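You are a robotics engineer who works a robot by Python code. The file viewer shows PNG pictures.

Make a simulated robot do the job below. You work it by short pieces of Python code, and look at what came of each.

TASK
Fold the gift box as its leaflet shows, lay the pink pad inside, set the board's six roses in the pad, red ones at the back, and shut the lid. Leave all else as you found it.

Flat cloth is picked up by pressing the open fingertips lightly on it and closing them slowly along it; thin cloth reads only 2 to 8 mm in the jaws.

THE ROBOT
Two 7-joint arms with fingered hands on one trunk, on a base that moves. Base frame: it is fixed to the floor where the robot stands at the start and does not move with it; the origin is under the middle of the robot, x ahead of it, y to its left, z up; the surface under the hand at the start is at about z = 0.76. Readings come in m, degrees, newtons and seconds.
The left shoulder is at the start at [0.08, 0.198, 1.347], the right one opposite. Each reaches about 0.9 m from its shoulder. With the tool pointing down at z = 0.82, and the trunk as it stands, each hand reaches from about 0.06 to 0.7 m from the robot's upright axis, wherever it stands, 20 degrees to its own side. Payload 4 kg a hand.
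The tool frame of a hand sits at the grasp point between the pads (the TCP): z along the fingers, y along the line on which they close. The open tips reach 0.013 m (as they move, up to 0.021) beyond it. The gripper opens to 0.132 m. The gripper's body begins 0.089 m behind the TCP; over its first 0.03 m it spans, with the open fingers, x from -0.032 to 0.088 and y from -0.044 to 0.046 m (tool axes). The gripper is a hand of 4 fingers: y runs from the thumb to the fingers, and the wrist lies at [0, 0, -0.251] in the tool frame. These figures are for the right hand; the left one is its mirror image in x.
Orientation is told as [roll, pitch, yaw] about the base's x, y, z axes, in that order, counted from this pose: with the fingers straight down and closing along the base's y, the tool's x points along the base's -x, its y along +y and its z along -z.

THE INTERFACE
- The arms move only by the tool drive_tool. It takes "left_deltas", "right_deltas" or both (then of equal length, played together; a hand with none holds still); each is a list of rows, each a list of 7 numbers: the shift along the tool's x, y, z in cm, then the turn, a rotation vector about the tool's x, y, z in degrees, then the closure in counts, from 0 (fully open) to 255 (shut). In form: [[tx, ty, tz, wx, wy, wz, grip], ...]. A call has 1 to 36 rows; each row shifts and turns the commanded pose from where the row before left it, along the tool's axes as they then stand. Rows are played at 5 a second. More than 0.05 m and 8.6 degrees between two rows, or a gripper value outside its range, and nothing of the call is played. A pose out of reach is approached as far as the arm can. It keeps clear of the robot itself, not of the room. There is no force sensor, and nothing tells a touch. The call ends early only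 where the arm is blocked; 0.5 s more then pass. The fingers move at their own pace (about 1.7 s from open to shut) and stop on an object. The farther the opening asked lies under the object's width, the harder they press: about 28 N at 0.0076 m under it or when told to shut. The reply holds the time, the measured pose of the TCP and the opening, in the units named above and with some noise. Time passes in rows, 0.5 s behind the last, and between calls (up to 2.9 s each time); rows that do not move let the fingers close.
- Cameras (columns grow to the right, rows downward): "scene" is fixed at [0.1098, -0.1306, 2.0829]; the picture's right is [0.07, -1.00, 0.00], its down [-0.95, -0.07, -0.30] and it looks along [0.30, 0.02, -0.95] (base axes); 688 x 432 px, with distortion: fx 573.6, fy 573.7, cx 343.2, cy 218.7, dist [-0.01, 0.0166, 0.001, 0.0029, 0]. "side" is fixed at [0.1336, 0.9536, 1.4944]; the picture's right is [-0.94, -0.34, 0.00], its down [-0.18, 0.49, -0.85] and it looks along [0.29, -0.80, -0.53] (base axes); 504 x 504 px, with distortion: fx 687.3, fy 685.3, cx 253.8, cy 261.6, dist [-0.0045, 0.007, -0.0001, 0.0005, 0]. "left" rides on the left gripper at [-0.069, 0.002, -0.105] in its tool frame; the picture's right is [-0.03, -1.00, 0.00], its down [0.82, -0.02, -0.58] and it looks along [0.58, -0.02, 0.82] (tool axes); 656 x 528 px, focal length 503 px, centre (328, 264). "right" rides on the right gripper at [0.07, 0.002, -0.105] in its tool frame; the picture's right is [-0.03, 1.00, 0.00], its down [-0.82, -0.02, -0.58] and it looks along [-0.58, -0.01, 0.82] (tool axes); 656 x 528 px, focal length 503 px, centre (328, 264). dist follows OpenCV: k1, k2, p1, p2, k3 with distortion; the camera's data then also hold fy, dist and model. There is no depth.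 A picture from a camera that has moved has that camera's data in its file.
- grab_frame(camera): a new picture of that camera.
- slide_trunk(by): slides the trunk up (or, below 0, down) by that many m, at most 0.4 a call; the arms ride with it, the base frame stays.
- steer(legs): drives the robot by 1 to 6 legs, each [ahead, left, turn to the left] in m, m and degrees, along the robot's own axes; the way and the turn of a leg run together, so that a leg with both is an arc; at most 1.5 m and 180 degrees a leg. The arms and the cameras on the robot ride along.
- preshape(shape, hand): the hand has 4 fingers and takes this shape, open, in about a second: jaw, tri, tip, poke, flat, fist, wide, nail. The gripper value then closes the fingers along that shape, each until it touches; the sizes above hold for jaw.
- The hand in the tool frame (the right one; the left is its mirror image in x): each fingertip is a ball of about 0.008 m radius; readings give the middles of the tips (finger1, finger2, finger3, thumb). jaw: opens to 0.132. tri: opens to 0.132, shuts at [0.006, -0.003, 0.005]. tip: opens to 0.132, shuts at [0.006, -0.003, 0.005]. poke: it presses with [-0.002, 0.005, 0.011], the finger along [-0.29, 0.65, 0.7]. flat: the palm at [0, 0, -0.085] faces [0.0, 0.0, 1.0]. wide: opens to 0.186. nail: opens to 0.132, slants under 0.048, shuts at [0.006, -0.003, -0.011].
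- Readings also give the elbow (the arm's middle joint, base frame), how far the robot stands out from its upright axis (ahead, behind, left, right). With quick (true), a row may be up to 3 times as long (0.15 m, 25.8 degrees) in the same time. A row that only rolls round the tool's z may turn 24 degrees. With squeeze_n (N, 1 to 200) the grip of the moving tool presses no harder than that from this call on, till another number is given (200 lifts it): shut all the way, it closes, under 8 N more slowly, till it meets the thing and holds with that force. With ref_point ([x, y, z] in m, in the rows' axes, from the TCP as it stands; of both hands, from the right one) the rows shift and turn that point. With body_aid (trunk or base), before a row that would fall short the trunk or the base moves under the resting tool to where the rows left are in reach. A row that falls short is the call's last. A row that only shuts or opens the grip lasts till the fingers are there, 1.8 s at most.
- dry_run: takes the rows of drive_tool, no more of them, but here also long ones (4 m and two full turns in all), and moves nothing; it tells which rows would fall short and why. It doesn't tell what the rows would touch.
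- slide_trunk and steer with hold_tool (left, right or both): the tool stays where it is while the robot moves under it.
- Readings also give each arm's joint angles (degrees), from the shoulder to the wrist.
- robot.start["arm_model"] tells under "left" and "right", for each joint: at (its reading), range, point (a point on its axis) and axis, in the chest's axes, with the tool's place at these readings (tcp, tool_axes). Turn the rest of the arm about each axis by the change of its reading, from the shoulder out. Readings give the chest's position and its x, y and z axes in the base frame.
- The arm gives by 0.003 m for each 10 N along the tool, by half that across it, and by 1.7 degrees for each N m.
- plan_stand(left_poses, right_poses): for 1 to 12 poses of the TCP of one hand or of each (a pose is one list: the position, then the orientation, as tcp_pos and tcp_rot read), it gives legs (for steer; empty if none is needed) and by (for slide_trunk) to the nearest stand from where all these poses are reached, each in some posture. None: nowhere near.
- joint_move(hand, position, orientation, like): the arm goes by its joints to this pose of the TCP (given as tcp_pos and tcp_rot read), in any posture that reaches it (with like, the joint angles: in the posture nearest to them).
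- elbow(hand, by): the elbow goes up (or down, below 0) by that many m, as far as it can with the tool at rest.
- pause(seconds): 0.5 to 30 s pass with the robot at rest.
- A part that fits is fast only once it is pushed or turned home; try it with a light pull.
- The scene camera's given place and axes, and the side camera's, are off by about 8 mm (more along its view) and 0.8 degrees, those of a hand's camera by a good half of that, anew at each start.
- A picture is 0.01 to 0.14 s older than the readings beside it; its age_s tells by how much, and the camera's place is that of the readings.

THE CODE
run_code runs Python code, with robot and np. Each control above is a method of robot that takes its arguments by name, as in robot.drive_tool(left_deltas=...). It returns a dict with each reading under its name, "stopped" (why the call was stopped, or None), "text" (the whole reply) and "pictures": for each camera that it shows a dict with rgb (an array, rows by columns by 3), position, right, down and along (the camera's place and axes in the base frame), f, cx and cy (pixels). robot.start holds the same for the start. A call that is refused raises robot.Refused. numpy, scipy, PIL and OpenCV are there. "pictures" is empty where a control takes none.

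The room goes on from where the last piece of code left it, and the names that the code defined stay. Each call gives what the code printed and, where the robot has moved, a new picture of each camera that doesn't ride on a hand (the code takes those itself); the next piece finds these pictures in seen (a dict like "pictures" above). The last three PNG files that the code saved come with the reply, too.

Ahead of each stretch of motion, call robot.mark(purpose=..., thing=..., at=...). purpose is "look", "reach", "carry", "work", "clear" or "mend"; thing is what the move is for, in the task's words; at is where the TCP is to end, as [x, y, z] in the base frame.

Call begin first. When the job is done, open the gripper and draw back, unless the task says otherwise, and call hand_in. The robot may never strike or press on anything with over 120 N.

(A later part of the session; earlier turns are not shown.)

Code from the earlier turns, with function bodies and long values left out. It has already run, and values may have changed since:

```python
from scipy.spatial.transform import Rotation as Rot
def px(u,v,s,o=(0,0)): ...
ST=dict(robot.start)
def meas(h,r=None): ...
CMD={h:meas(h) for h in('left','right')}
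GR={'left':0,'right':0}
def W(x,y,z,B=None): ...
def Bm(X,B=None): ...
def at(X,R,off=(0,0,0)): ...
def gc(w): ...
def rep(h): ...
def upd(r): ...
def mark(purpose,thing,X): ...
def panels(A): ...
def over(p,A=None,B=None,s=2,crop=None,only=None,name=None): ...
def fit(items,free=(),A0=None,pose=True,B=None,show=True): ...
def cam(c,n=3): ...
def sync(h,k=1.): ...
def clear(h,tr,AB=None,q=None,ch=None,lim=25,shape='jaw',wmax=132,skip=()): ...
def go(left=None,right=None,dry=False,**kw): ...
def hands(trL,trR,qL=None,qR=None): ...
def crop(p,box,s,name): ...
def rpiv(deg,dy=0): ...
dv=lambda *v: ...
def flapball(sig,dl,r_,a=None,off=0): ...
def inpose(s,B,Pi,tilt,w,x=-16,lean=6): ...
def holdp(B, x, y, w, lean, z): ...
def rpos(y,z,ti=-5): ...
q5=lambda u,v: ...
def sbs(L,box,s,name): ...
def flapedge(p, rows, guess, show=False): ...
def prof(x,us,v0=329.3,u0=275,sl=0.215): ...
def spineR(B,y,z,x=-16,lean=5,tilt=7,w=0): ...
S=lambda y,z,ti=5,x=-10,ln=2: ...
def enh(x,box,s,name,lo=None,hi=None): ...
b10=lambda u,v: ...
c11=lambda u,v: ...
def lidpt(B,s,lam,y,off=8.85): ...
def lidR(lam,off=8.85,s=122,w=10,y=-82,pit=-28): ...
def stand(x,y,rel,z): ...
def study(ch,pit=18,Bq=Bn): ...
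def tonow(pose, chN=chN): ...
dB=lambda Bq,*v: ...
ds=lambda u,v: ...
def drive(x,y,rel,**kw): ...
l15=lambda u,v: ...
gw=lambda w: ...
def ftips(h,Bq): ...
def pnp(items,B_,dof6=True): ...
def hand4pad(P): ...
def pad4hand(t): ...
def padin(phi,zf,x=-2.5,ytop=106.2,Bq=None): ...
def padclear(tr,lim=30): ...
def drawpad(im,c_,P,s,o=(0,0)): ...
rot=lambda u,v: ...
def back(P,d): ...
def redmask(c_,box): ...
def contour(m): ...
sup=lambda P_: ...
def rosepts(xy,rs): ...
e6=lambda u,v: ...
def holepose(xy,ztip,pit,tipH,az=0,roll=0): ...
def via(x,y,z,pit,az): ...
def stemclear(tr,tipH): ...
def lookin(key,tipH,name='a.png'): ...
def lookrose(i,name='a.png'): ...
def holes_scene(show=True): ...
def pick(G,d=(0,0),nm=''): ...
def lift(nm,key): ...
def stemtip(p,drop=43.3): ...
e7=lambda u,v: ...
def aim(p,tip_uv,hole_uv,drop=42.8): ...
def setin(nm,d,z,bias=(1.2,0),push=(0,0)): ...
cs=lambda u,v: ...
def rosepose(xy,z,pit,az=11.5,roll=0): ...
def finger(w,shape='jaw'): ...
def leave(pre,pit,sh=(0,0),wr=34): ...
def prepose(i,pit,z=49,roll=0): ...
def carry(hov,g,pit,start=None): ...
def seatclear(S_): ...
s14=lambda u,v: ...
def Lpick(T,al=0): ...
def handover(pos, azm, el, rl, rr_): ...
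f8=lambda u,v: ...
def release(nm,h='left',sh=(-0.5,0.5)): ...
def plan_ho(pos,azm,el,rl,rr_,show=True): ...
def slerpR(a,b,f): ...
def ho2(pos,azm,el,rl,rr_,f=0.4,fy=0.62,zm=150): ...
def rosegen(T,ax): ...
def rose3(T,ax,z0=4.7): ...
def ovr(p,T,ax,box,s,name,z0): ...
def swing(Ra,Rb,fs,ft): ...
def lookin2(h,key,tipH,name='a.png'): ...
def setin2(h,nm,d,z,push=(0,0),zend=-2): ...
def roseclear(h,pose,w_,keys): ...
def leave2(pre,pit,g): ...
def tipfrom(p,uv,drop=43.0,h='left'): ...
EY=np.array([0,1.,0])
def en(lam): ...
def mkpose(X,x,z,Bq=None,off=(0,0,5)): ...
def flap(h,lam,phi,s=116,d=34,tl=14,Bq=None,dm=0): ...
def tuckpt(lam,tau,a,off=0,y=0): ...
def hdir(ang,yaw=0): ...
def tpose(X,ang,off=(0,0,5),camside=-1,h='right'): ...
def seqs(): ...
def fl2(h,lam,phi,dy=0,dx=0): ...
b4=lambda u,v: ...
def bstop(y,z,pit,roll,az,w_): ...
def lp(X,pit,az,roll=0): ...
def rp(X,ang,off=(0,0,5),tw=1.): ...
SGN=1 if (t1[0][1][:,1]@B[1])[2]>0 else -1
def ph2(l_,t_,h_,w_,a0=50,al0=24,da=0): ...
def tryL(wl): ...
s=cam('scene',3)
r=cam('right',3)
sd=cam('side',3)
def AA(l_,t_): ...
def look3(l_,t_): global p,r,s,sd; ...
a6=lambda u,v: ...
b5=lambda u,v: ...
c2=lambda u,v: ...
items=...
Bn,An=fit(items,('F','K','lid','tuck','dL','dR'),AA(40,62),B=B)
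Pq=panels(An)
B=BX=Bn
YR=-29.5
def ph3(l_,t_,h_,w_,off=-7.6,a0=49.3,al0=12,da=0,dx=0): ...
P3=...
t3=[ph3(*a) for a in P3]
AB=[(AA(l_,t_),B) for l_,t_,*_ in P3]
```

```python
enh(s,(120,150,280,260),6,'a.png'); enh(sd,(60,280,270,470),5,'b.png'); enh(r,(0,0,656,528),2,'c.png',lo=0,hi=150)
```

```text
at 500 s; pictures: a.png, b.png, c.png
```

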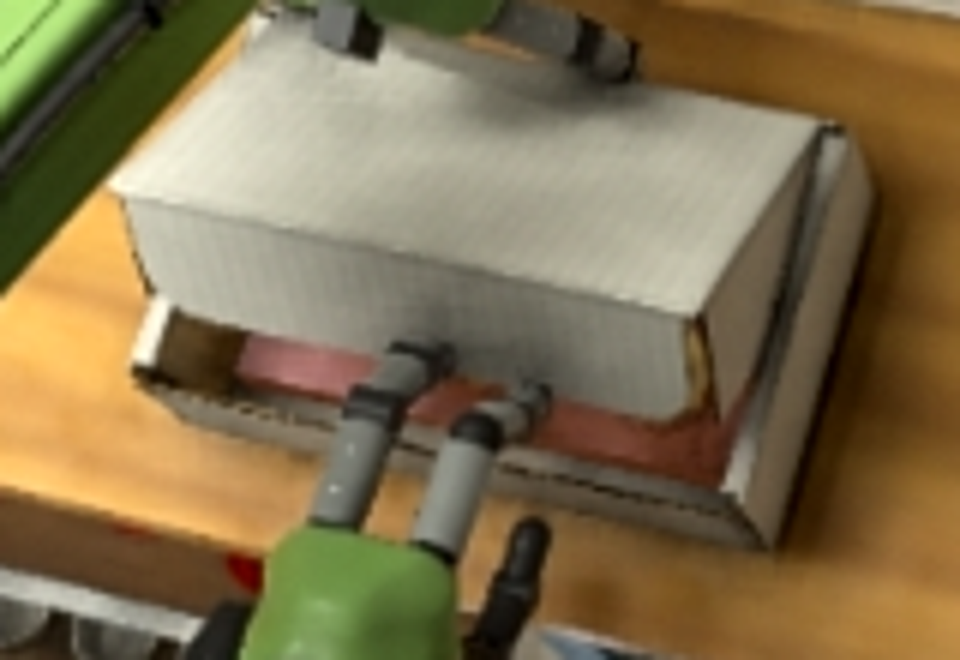

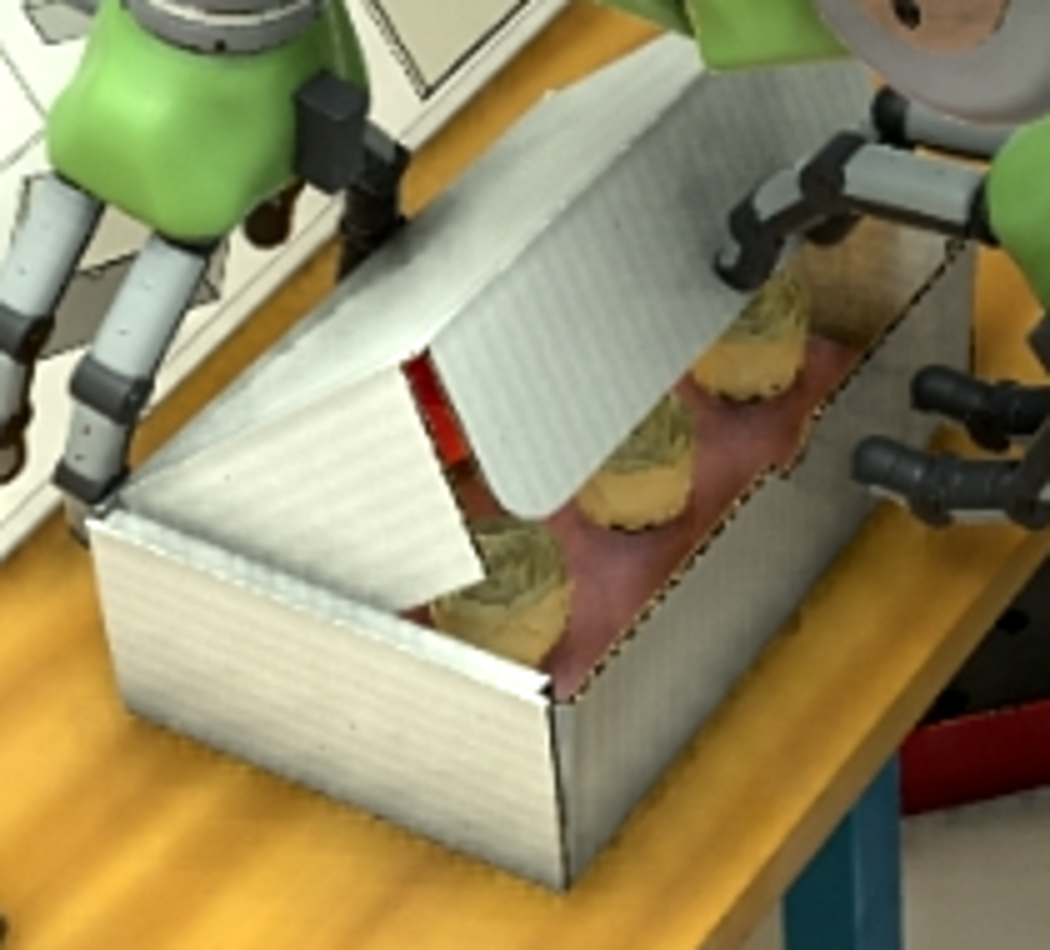

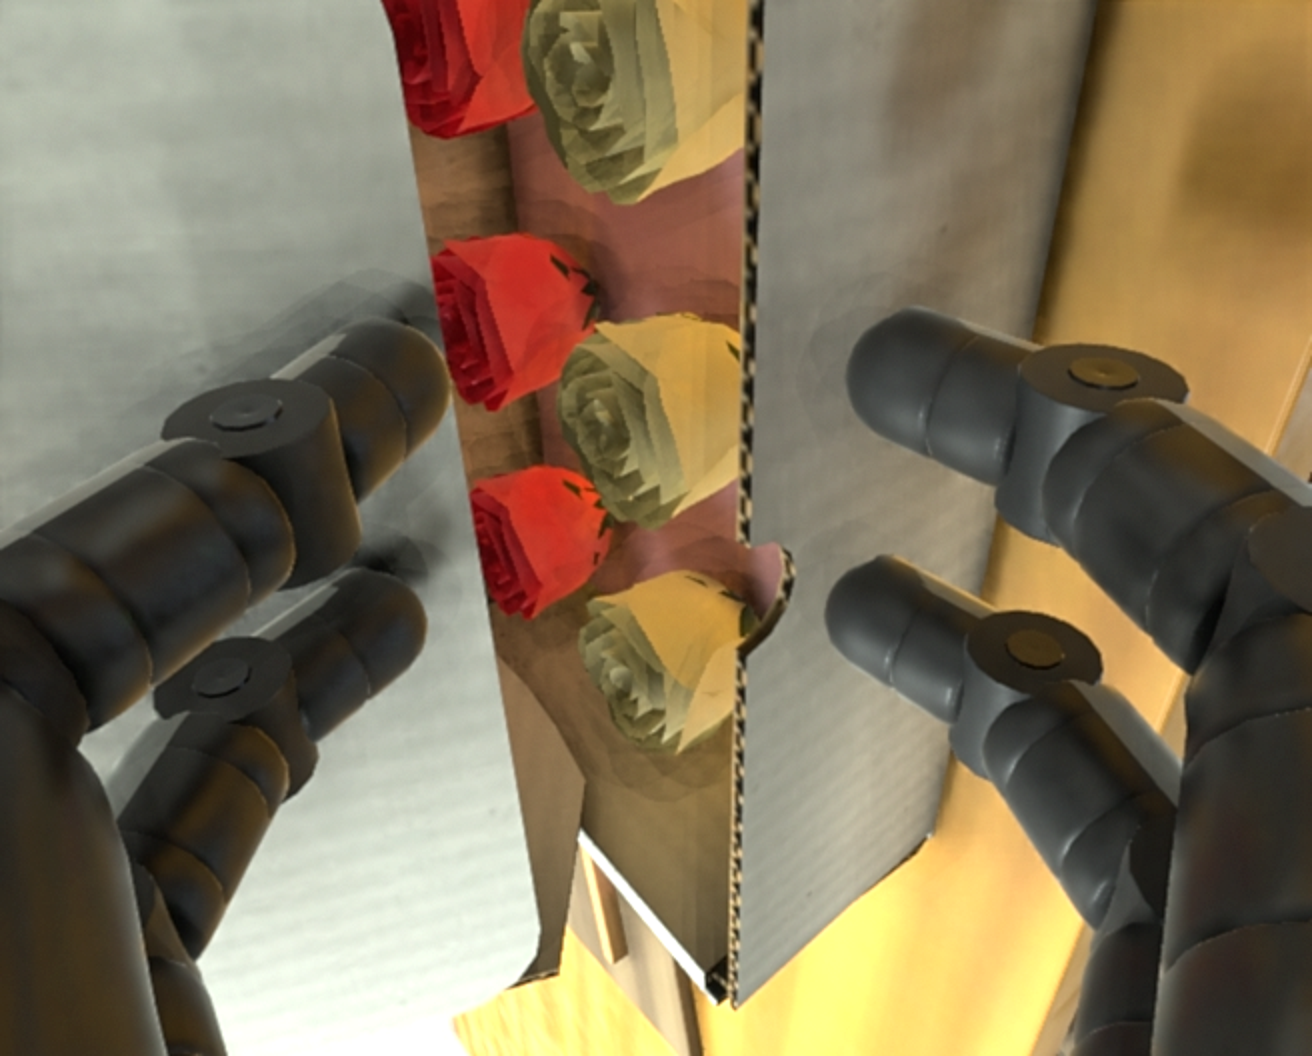

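```python
items=[(s,a6(722,422),'dR',5),(s,a6(700,317),'lid',3),(s,a6(822,122),'lid',0),(s,a6(108,188),'lid',2),(s,a6(250,331),'tuck',(4,5)),(s,a6(600,408),'tuck',(4,5)),(s,a6(400,250),'lid',(2,3)),(s,a6(730,514),'F',8),(s,a6(770,552),'F',0),(s,a6(600,486),'F',(7,8)),(s,a6(139,376),'F',2),
(sd,b5(486,579),'dL',5),(sd,b5(416,355),'lid',2),(sd,b5(114,496),'lid',1),(sd,b5(640,427),'tuck',(4,5)),(sd,b5(567,888),'F',1),(sd,b5(562,704),'F',2),(sd,b5(772,470),'F',3),(sd,b5(810,422),'F',7),(sd,b5(130,708),'K',1),
(r,c2(415,160),'tuck',(4,5)),(r,c2(530,870),'tuck',(4,5)),(r,c2(558,972),'dL',5),(r,c2(584,780),'dL',4),(r,c2(754,100),'F',(7,8)),(r,c2(735,1000),'F',2),(r,c2(741,655),'F',3),(r,c2(743,543),'F',7)]
Bn,An=fit(items,('F','K','lid','tuck','dL','dR'),AA(50,106),B=B); print(Bm(Bn[0],B),'lam',An['K']-90+An['lid']); Pq=panels(An); print(Pq['lid'].round(1),Pq['F'][2].round(1),Pq['tuck'][4].round(1))
HGn=np.array([Pq['lid'][0][0],0,Pq['lid'][0][2]]); lam=An['K']-90+An['lid']; t_,nt=en(lam+An['tuck'])
for X in ftips('right',Bn): d_=X-Pq['lid'][2]; print(X,'a',round(d_@t_,1),'off',round(d_@nt,1))
print('r tip',np.hypot(*(Pq['tuck'][4]-HGn)[[0,2]]),'wall',np.hypot(*(Pq['F'][2]-HGn)[[0,2]]),ST['right_fingertips'])
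over(r,An,Bn,1.5,None,only=('dL','lid','tuck','F'),name='b.png')
```

```text
pose [0.5365 0.2413 0.7624] -7.5 in B0 [ 10.5 565.4   0. ] {'F': np.float64(81.8), 'K': np.float64(89.7), 'lid': np.float64(51.0), 'tuck': np.float64(108.1), 'dL': np.float64(89.1), 'dR': np.float64(88.8)} res [0.8 0.4 0.9 0.5 0.1 0.1 0.5 0.8 1.6 0.4 1.7 2.7 0.3 0.3 0.5 3.  2.6 2.1
 1.4 2.3 0.7 1.8 4.3 4.1 1.3 8.3 0.3 0.8]
[ 3.2 -1.5  0. ] lam 50.72406059011547
[[  75.9 -111.    72.6]
 [  75.9  111.    72.6]
 [ -39.5  111.   166.9]
 [ -39.5 -111.   166.9]] [-85.8 118.5  72.6] [-62.8  88.  103.8]
[-107.7  -44.2   64.2] a 120.4 off -26.5
[-107.4   -7.9   64.3] a 120.2 off -26.3
[-66.4  -9.1 121.2] a 52.3 off -8.6
[-68.5 -45.8 116.8] a 57.2 off -9.0
r tip 142.13283402687566 wall 161.62035275719 [[0.0181, 0.0322, 0.0052], [-0.0182, 0.0322, 0.0053], [-0.0174, -0.038, 0.0043], [0.0193, -0.0334, 0.0053]]
at 500 s; pictures: b.png
```

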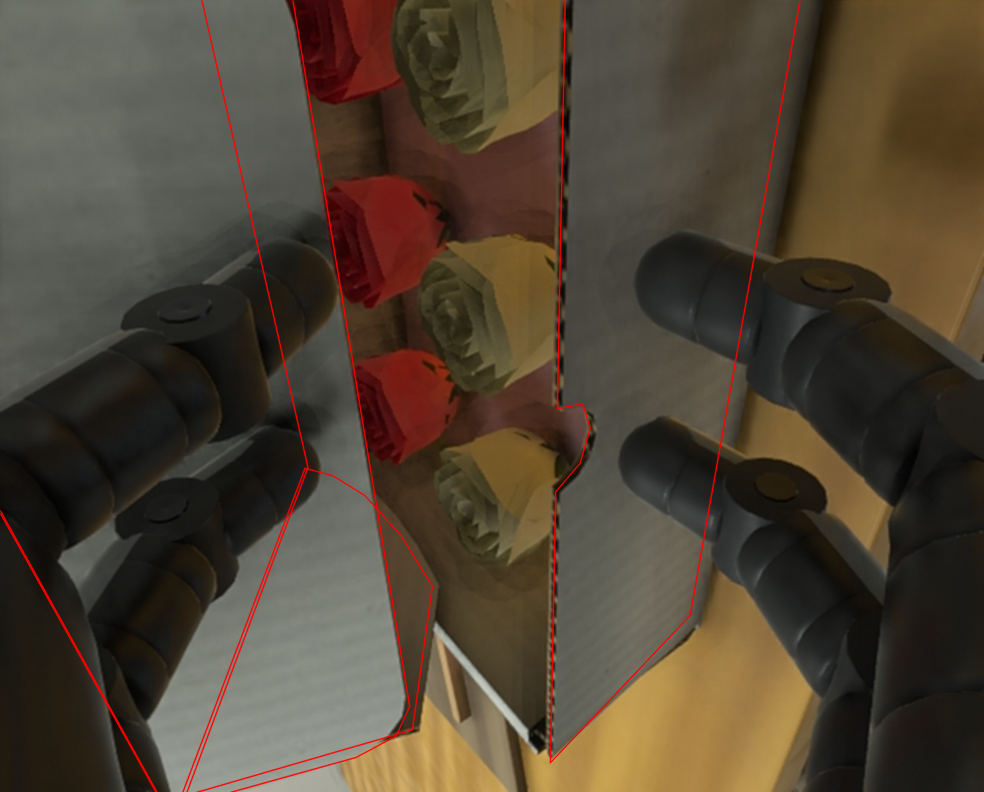

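```python
rr_=robot.pause(seconds=0.5); upd(rr_); print(ST['right_fingertips'],ST['right_opening'],132*(1-GR['right']/255)); rep('right'); rep('left')
r=cam('right',3); over(r,An,Bn,1.5,None,only=('dL','lid','tuck','F'),name='b.png'); print(ftips('right',Bn))
```

```text
[[0.0183, 0.0362, 0.0047], [-0.0178, 0.0354, 0.0051], [-0.0185, -0.0342, 0.0052], [0.0193, -0.0348, 0.0045]] 0.0551 56.00000000000001
right tcp(box) [-89.2 -28.7  92.8] err [ 1.9  0.8 -0.7] [ 0.1 -0.4 -0.1] open 0.0551 q [-43.0, -47.2, 57.5, 74.8, -29.0, -58.1, -104.0]
left tcp(box) [108.7  40.7  64.9] err [1.2 1.6 3. ] [-0.3  0.1  0.3] open 0.1107 q [-16.1, 25.9, 40.5, 14.5, 18.6, -79.7, 130.8]
[[-110.5  -44.7   60.9]
 [-109.4   -8.6   61.4]
 [ -67.8   -8.3  117.2]
 [ -68.3  -46.1  118. ]]
at 500 s; pictures: scene, side, b.png
```

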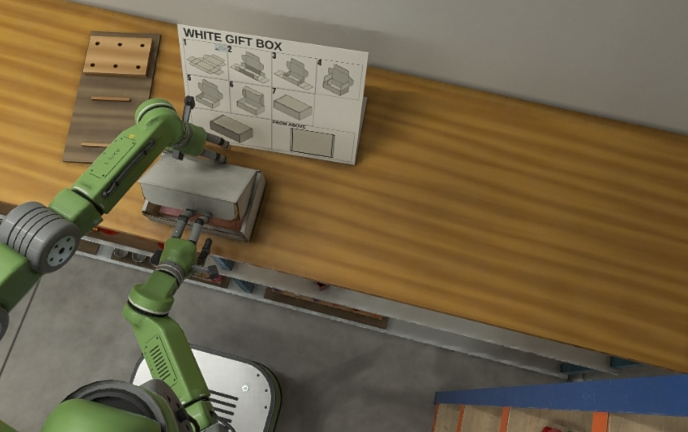

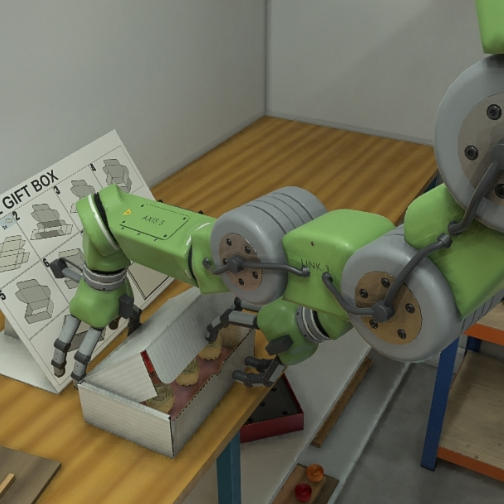

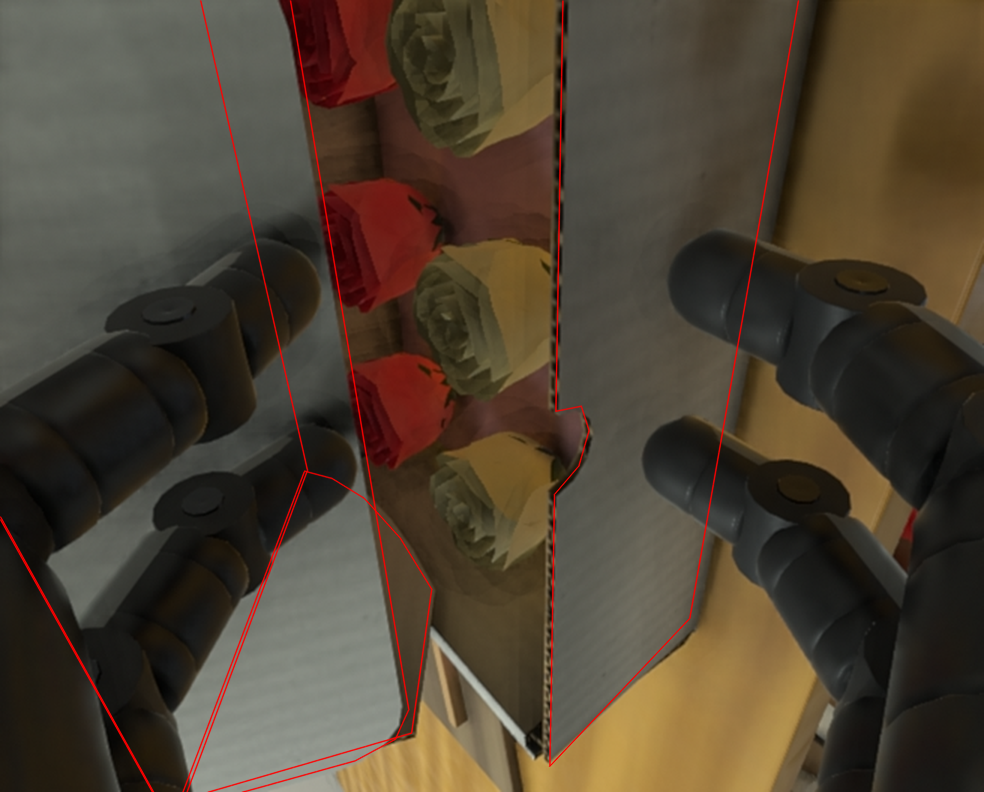

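```python
B=BX=Bn; ANG=An; HG=np.array([75.9,0,72.6]); LAM=50.7
sync('left'); sync('right')
FT=np.array(ST['left_fingertips']); ft=ftips('left',B); print(ft,FT)
fr=np.argsort(ft[:,0])[:2]; offL=FT[fr].mean(0)*1000; U0=ft[fr].mean(0); print(offL,U0,(meas('left')[1][:,2]@B[1]).round(3))
R0L=CMD['left'][1]
def lball(U,pit):
    R_=Rot.from_rotvec(-np.radians(pit-14)*B[1][:,1]).as_matrix()@R0L; return at(W(*U,B),R_,offL)+(GR['left'],)
print((lball(U0,25)[1][:,2]@B[1]).round(3))
def onlid(l_,s_,y,off=8.3): e,n=en(l_); return HG+s_*e-off*n+y*EY
c_=lambda p_:np.array([np.cos(np.radians(p_)),0,np.sin(np.radians(p_))])
d0=(U0-HG); print('normal offset now',d0@c_(14),'along',d0@en(14)[0])
o0=d0@c_(14); s0=d0@en(14)[0]; y0=U0[1]
PL=[(onlid(16,s0*0.92,y0,o0-0.3),16),(onlid(20,s0*0.68,y0,o0-0.6),20),(onlid(24,s0*0.35,y0,8.6),24),(onlid(28,0,y0,8.3),25),(onlid(48,1,y0-0.5,8.1),25),(onlid(LAM,10,y0-1,8.0),25),(onlid(LAM,23,y0-2,8.0),25),(onlid(51.2,37,y0-3.5,8.0),25),(onlid(52,50,y0-5,8.0),25),(onlid(53,60,y0-6,8.0),25),(onlid(54.2,66,y0-6,8.0),25),(onlid(55.3,68,y0-6,8.0),25)]
tL=[lball(*a) for a in PL]; print([a[0][[0,2]].round(1).tolist() for a in PL])
QL=clear('left',tL,(ANG,B),lim=25,skip=('eFL','eFR','eKL','eKR')); print(hands(tL,[CMD['right']+(GR['right'],)]))
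tE=[lball(onlid(l_,68,y0-6,8),25) for l_ in(60,70,80,91)]; clear('left',tE,[(dict(ANG,lid=l_,tuck=100 if l_<75 else 88),B) for l_ in(60,70,80,91)],q=QL[-1],lim=25,skip=('eFL','eFR','eKL','eKR'))
go(left=tL+tE,dry=True)
```

```text
[[125.6 103.3  63.1]
 [ 90.3 104.6  54.7]
 [ 89.5 -21.4  56.3]
 [123.7 -21.9  65. ]] [[-0.0182  0.062   0.006 ]
 [ 0.0181  0.0629  0.0057]
 [ 0.0172 -0.0631  0.0049]
 [-0.0181 -0.0632  0.0047]]
[17.65 -0.1   5.3 ] [89.9 41.6 55.5] [ 0.24  -0.008 -0.971]
[ 0.423 -0.004 -0.906]
normal offset now 9.447275753109633 along -19.978963457714883
[[89.8, 57.5], [88.9, 62.9], [86.6, 69.7], [83.2, 76.5], [80.6, 79.3], [73.2, 85.1], [63.2, 93.4], [52.1, 102.0], [41.4, 109.7], [32.8, 115.1], [27.0, 117.7], [24.5, 117.9]]
left maxerr 0.1 at 10 margins [ 85.  54.  24.  15. 147.  77.  33.] end [-22. -12.  71.  37.  16. -87. 139.] maxstep 7.0
   {'lid/tip': (-6, 11), 'K/tip': (-1, 4), 'K/fing': (0, 0), 'lid/fing': (0, 0), 'dL/fing': (2, 0), 'dL/tip': (2, 1), 'sL/fing': (7, 0), 'bL/fing': (7, 0), 'bL/tip': (7, 1), 'sL/tip': (8, 1)}
(63, 11, 'fing', 'fing')
left maxerr 0.0 at 0 margins [ 84.  52.  24.  35. 149.  77.  33.] end [-23. -14.  68.  38.  13. -82. 138.] maxstep 2.0
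   {'lid/tip': (-1, 0), 'dL/tip': (6, 3), 'lid/fing': (11, 0), 'bL/tip': (11, 3), 'dL/fing': (13, 0), 'sL/tip': (15, 3), 'bL/fing': (22, 3), 'sL/fing': (24, 3)}
dry 16 every row is in reach
left fingertips at the last pose, as now bent (base frame): [[0.589, 0.332, 0.854], [0.557, 0.338, 0.838], [0.538, 0.214, 0.839], [0.57, 0.209, 0.854]]
at 500 s; pictures: scene, side
```

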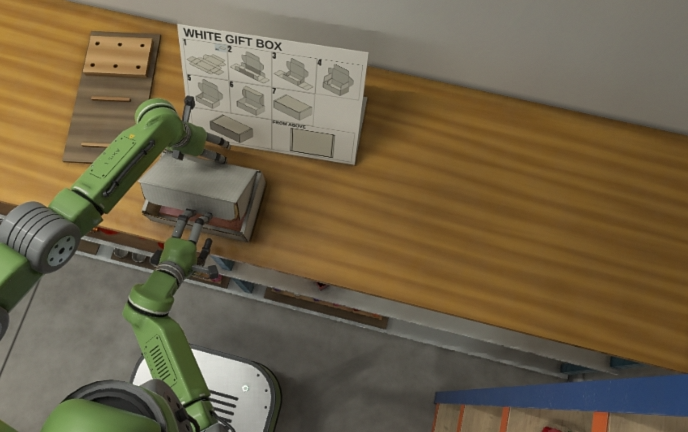

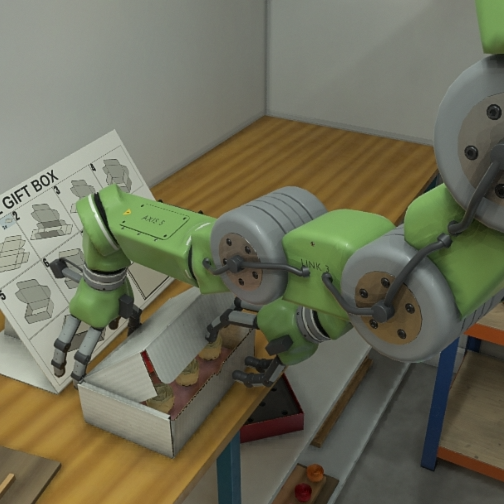

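```python
PL=[(onlid(16,s0*0.92,y0,o0-0.2),16),(onlid(20,s0*0.68,y0,o0-0.4),20),(onlid(24,s0*0.35,y0,8.8),24),(onlid(28,0,y0,8.5),25),(onlid(48,1,y0-0.5,8.4),25),(onlid(LAM,10,y0-1,8.3),25),(onlid(LAM,23,y0-2,8.3),25),(onlid(LAM,38,y0-3.5,8.3),25),(onlid(LAM,53,y0-5,8.3),25),(onlid(LAM,64,y0-6,8.3),25),(onlid(51,68,y0-6,8.2),25),(onlid(53,68,y0-6,8.0),25),(onlid(55,68,y0-6,8.0),25)]
tL=[lball(*a) for a in PL]
mark('work','lid',tL[-1][0]); go(left=tL); print(ST['stopped'],ftips('left',B),ftips('right',B)); rep('right')
def AA(l_,t_): return dict(ANG,lid=l_+90-ANG['K'],tuck=t_)
look3(54,108)
```

```text
left tcp(box) [ 38.6  36.5 132.5] err [0.1 1.1 2.1] [-0.6 -0.3  0.7] open 0.1096 q [-21.6, -12.8, 72.7, 36.6, 15.5, -86.7, 139.3]
None [[ 56.9  98.9 134.2]
 [ 25.2  99.4 119.7]
 [ 24.9 -26.6 121.1]
 [ 56.7 -26.8 136.4]] [[-112.8  -45.8   60. ]
 [-111.6   -9.7   60.3]
 [ -69.5  -10.1  115.9]
 [ -70.3  -46.4  116.3]]
right tcp(box) [-94.6 -27.6  91.7] err [-2.1 -1.  -1.1] [-0.1 -0.1 -0.1] open 0.0545 q [-42.8, -47.2, 57.5, 74.6, -28.8, -58.0, -104.2]
at 503 s; pictures: scene, side, a.png, b.png, c.png
```

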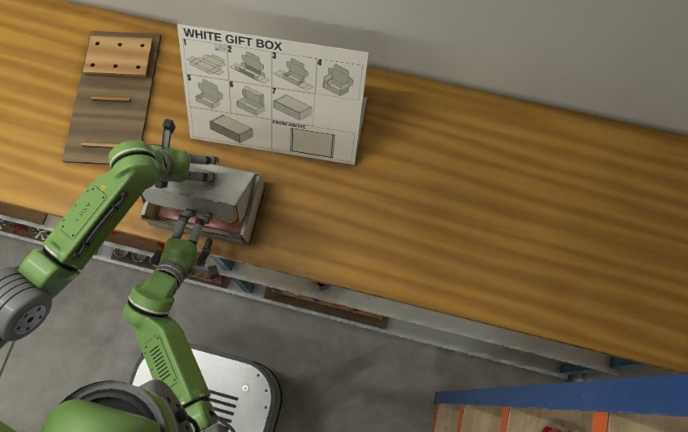

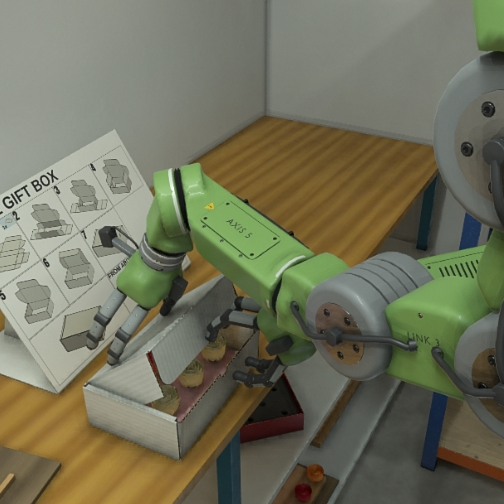

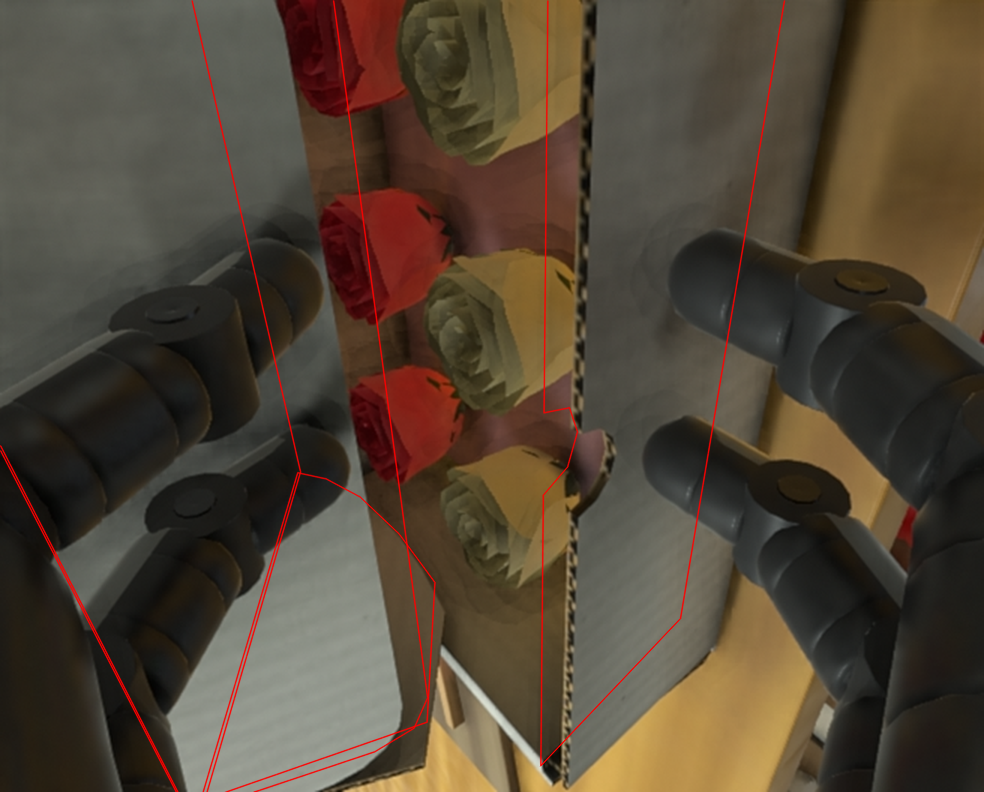

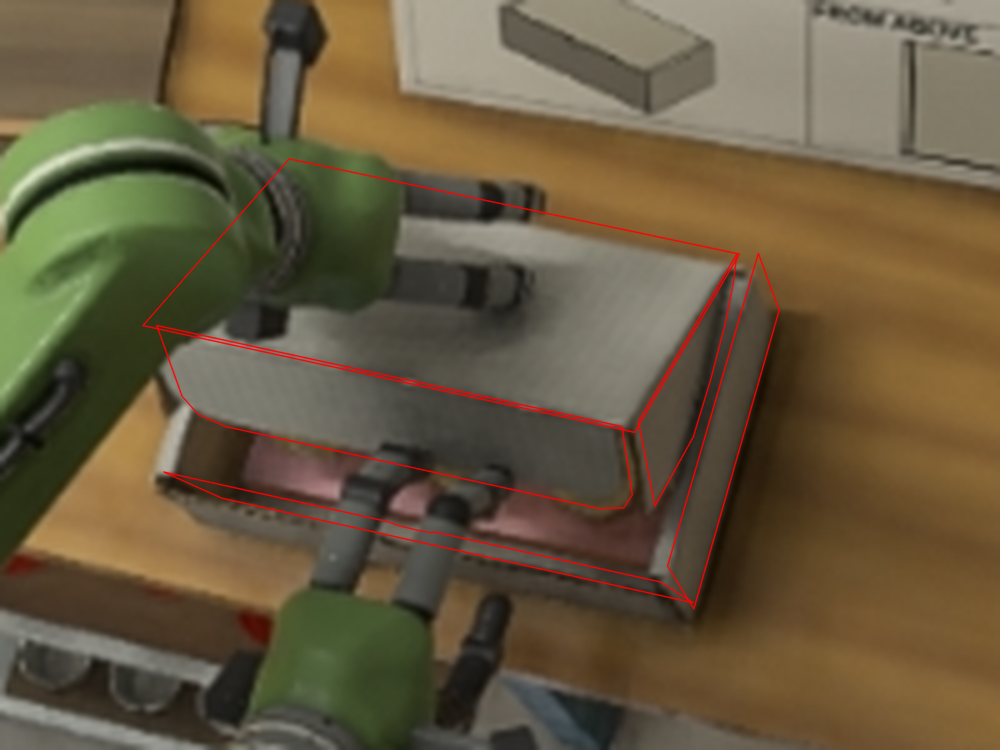

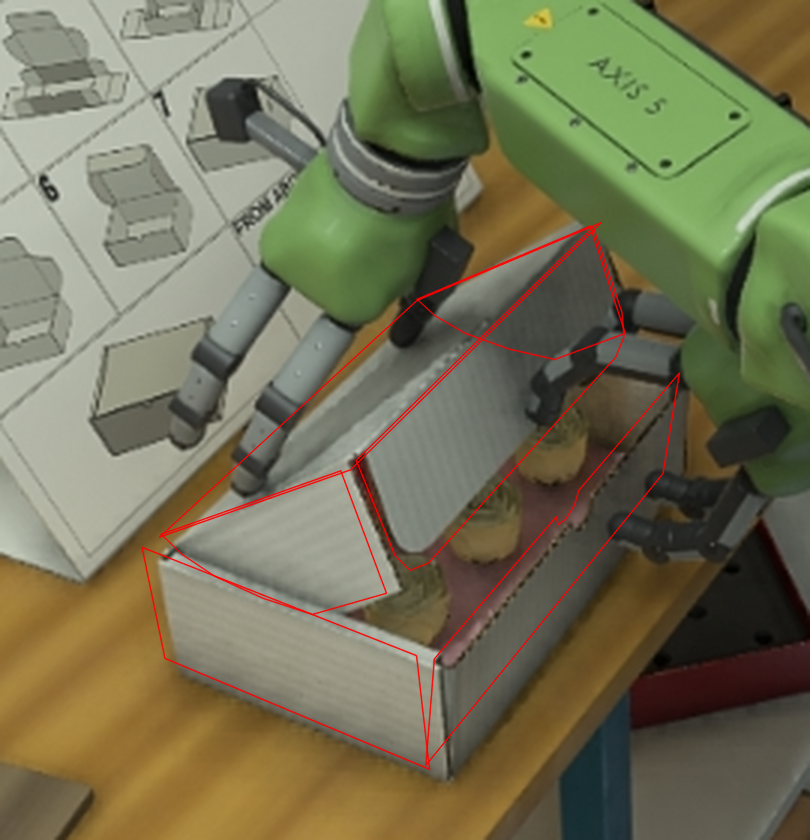

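```python
enh(s,(120,150,280,260),6,'a.png'); enh(sd,(60,280,270,470),5,'b.png'); enh(r,(0,0,656,528),2,'c.png',lo=0,hi=150)
```

```text
at 503 s; pictures: a.png, b.png, c.png
```

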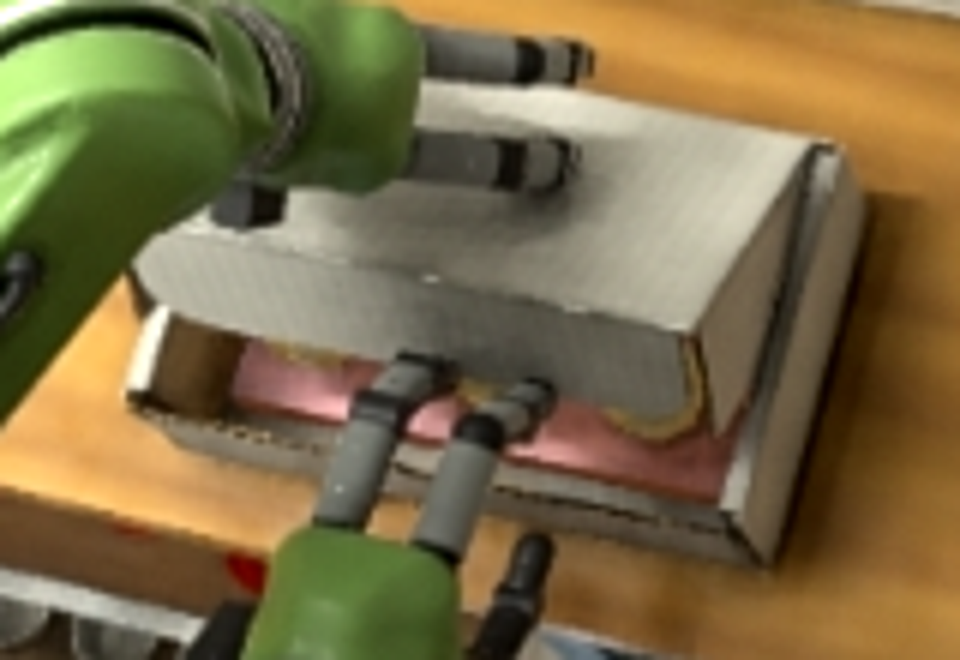

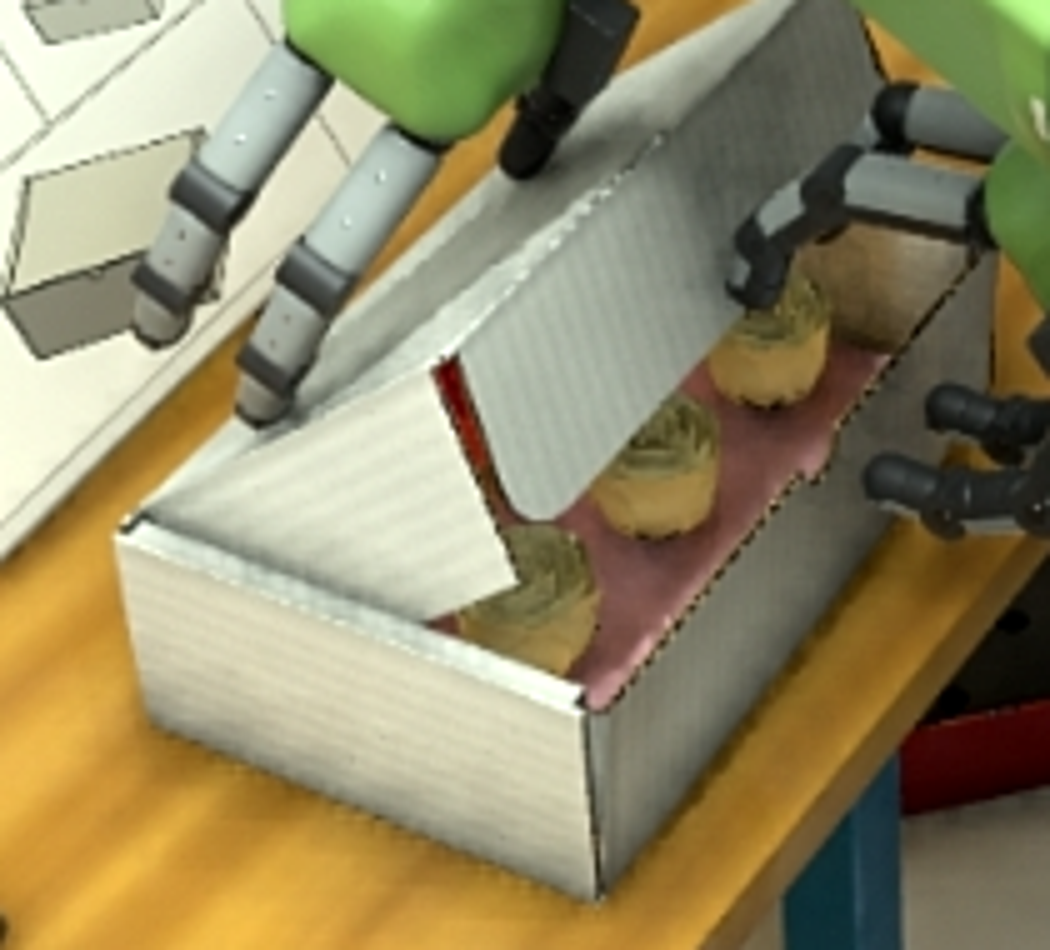

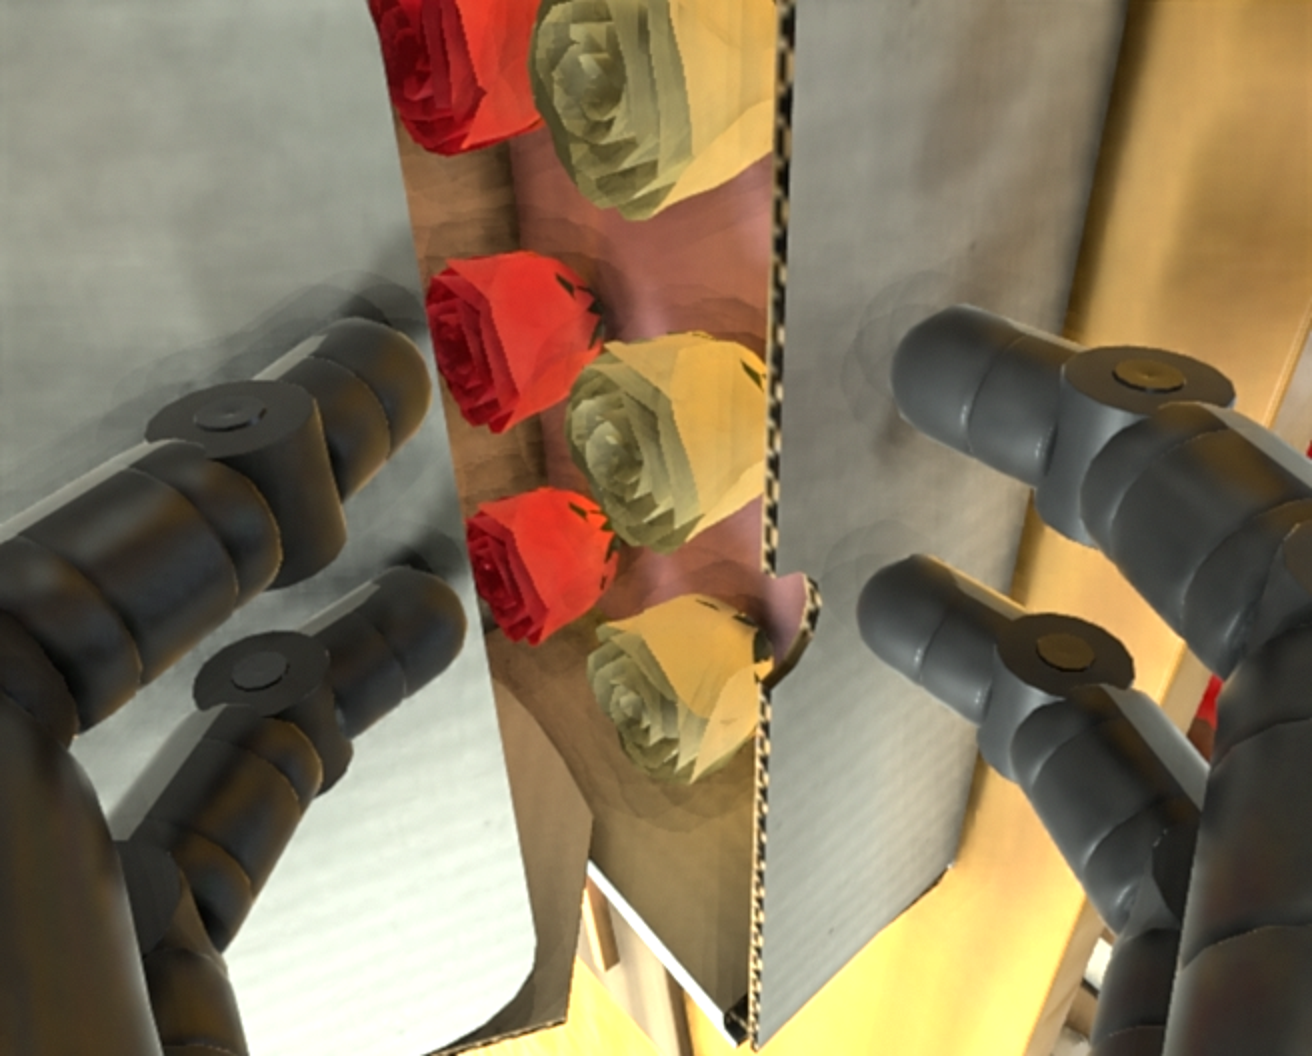

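```python
items=[(s,a6(716,437),'dR',5),(s,a6(694,332),'lid',3),(s,a6(815,141),'lid',0),(s,a6(250,335),'tuck',(4,5)),(s,a6(600,403),'tuck',(4,5)),(s,a6(400,274),'lid',(2,3)),(s,a6(728,532),'F',8),(s,a6(770,568),'F',0),(s,a6(600,506),'F',(7,8)),(s,a6(133,402),'F',2),
(sd,b5(518,583),'dL',5),(sd,b5(446,358),'lid',2),(sd,b5(143,510),'lid',1),(sd,b5(640,432),'tuck',(4,5)),(sd,b5(597,900),'F',1),(sd,b5(593,714),'F',2),(sd,b5(800,476),'F',3),(sd,b5(837,428),'F',7),(sd,b5(155,723),'K',1),
(r,c2(400,160),'tuck',(4,5)),(r,c2(525,870),'tuck',(4,5)),(r,c2(567,1021),'dL',5),(r,c2(594,818),'dL',4),(r,c2(784,100),'F',(7,8)),(r,c2(757,1045),'F',2),(r,c2(765,688),'F',3),(r,c2(768,572),'F',7)]
Bn,An=fit(items,('F','K','lid','tuck','dL','dR'),AA(51,116),B=B); print(Bm(Bn[0],B),'lam',An['K']-90+An['lid']); Pq=panels(An); print(Pq['lid'].round(1),Pq['F'][2].round(1),Pq['tuck'][4].round(1))
HGn=np.array([Pq['lid'][0][0],0,Pq['lid'][0][2]]); lam=An['K']-90+An['lid']; t_,nt=en(lam+An['tuck']); e_,n_=en(lam)
for X in ftips('right',Bn)[2:]: d_=X-Pq['lid'][2]; print(X,'a',round(d_@t_,1),'off',round(d_@nt,1))
for X in ftips('left',Bn)[1:3]: d_=X-HGn; print(X,'s',round(d_@e_,1),'off',round(d_@n_,1))
s8=cam('scene',8); enh(s8,(230,165,275,235),14,'a.png'); p=cam('left',3); crop(p,(0,0,656,528),1.5,'b.png')
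```

```text
pose [0.5286 0.2428 0.7624] -6.7 in B0 [  2.5 565.6   0. ] {'F': np.float64(80.8), 'K': np.float64(91.2), 'lid': np.float64(48.9), 'tuck': np.float64(118.8), 'dL': np.float64(87.9), 'dR': np.float64(89.3)} res [0.1 0.9 0.5 1.1 0.6 0.5 1.  1.7 0.8 2.1 1.2 1.5 0.2 1.4 3.2 3.6 1.9 1.4
 2.3 1.  0.9 3.5 3.7 1.6 6.3 0.3 0.9]
[-8.1  0.4  0. ] lam 50.154465587730165
[[  73.9 -111.    72.6]
 [  73.9  111.    72.6]
 [ -40.5  111.   168. ]
 [ -40.5 -111.   168. ]] [-87.1 118.5  72.4] [-52.2  88.  101.8]
[-61.6  -9.6 115.9] a 55.2 off -10.7
[-63.  -45.9 116.3] a 55.1 off -12.2
[ 34.8  98.4 119.7] s 60.2 off -11.1
[ 32.6 -27.5 121.1] s 62.8 off -10.8
at 503 s; pictures: a.png, b.png
```

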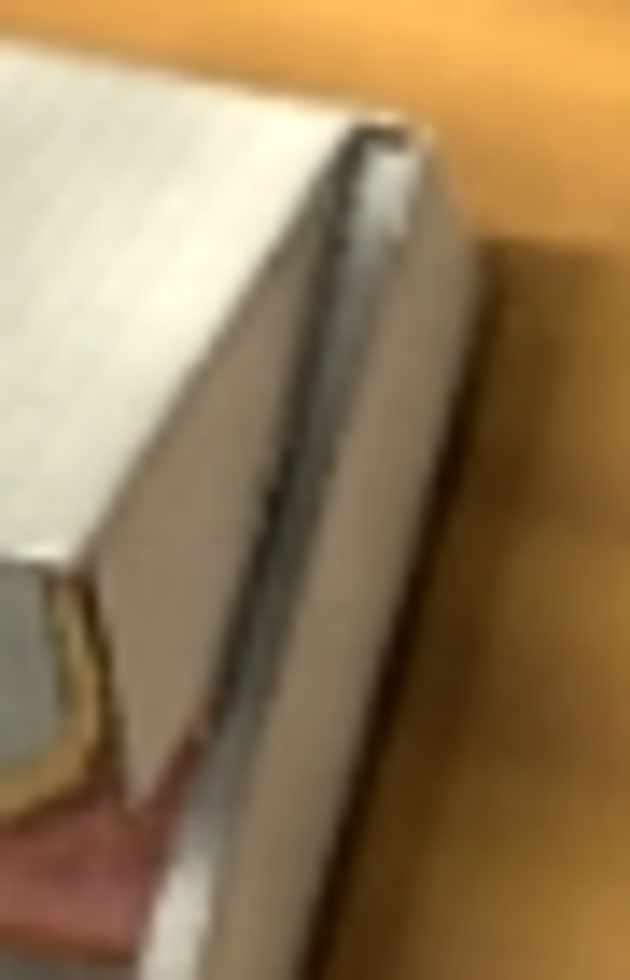

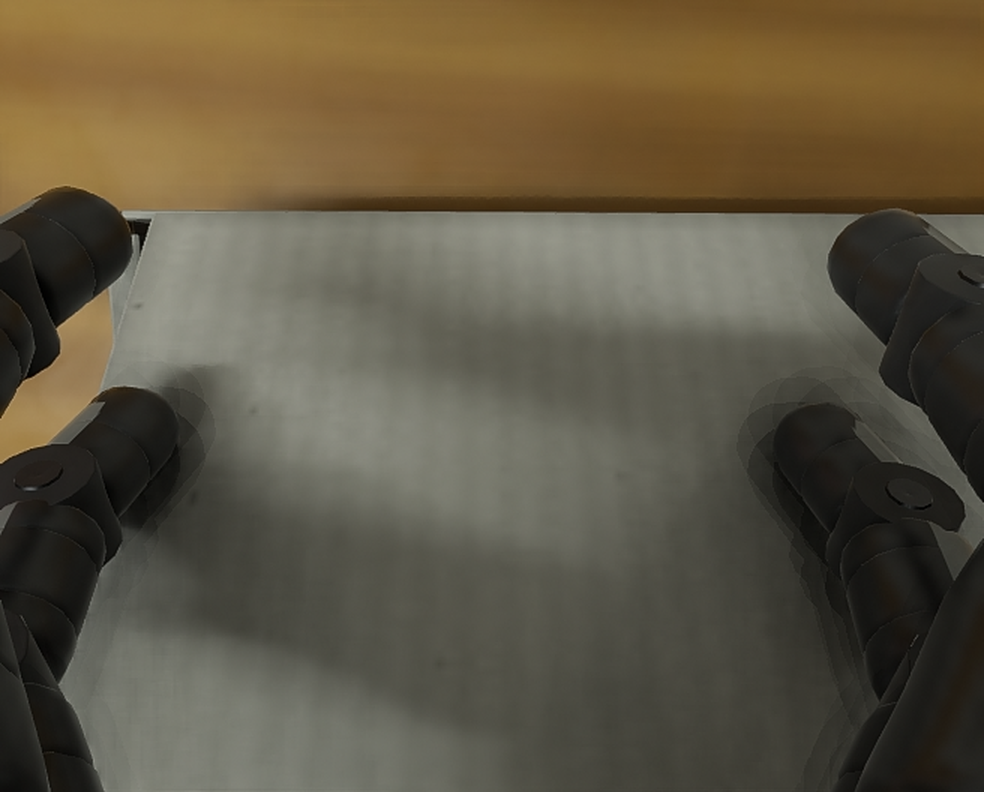

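```python
B=BX=Bn; ANG=An; HG=np.array([73.9,0,72.6]); LAM=50.2; TAU=118.8
cL0=CMD['left']; cR0=CMD['right']
UL=Bm(cL0[0]+cL0[1]@offL/1000,B); HL=np.array([75.3,UL[1],73.6]); print(UL)
def Lrow(l_,extra=0):
    d_=UL-HL; a=np.radians(l_-LAM); d2=np.array([d_[0]*np.cos(a)-d_[2]*np.sin(a),0,d_[0]*np.sin(a)+d_[2]*np.cos(a)]); e,n=en(l_)
    return (cL0[0]+dv(*(d2-d_+7*a*e*0+extra*n)),cL0[1],GR['left'])
offR=np.array([0,-34.5,5]); UR0=tuckpt(LAM,TAU,55.2,-11)
def Rrow(l_,t_,a=55.2,dh=0):
    U=cR0[0]+cR0[1]@offR/1000+dv(*(tuckpt(l_,t_,a,-11)-UR0)); R_=Rot.from_rotvec(-np.radians(dh)*B[1][:,1]).as_matrix()@cR0[1]
    return at(U,R_,offR)+(GR['right'],)
S2=[(51,118.8,0.5),(53,118.3,1),(55.5,117.7,1),(57.5,117.2,1),(58.2,117,1)]
tL=[Lrow(l_,x_) for l_,t_,x_ in S2]; tR=[Rrow(l_,t_,54.8) for l_,t_,x_ in S2]
print([Bm(t[0],B).round(1).tolist() for t in tL],[Bm(t[0],B).round(1).tolist() for t in tR])
go(left=tL,right=tR); print(ST['stopped'],ftips('left',B)[1:3],ftips('right',B)[2:])
look3(58,117)
```

```text
[ 33.4  34.7 118.2]
[[46.2, 34.3, 129.4], [44.4, 34.3, 127.5], [42.6, 34.3, 125.5], [41.3, 34.3, 123.9], [40.8, 34.3, 123.3]] [[-85.4, -25.8, 91.3], [-87.2, -25.8, 86.7], [-89.3, -25.8, 80.8], [-90.7, -25.8, 76.0], [-91.2, -25.8, 74.3]]
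left tcp(box) [ 40.5  34.3 125.2] err [-0.3 -0.   1.9] [-0.9 -0.4  0.6] open 0.1105 q [-21.8, -14.6, 72.8, 37.6, 15.3, -85.6, 139.1]
right tcp(box) [-91.6 -27.9  74.3] err [-0.3 -2.1 -0. ] [-0.1 -0.1 -0. ] open 0.0556 q [-43.6, -46.1, 55.2, 73.2, -31.3, -56.3, -101.5]
None [[ 28.2  97.3 111.9]
 [ 25.7 -29.3 112.5]] [[-64.9 -10.9 101.4]
 [-65.6 -46.6 100.1]]
at 505 s; pictures: scene, side, a.png, b.png, c.png
```

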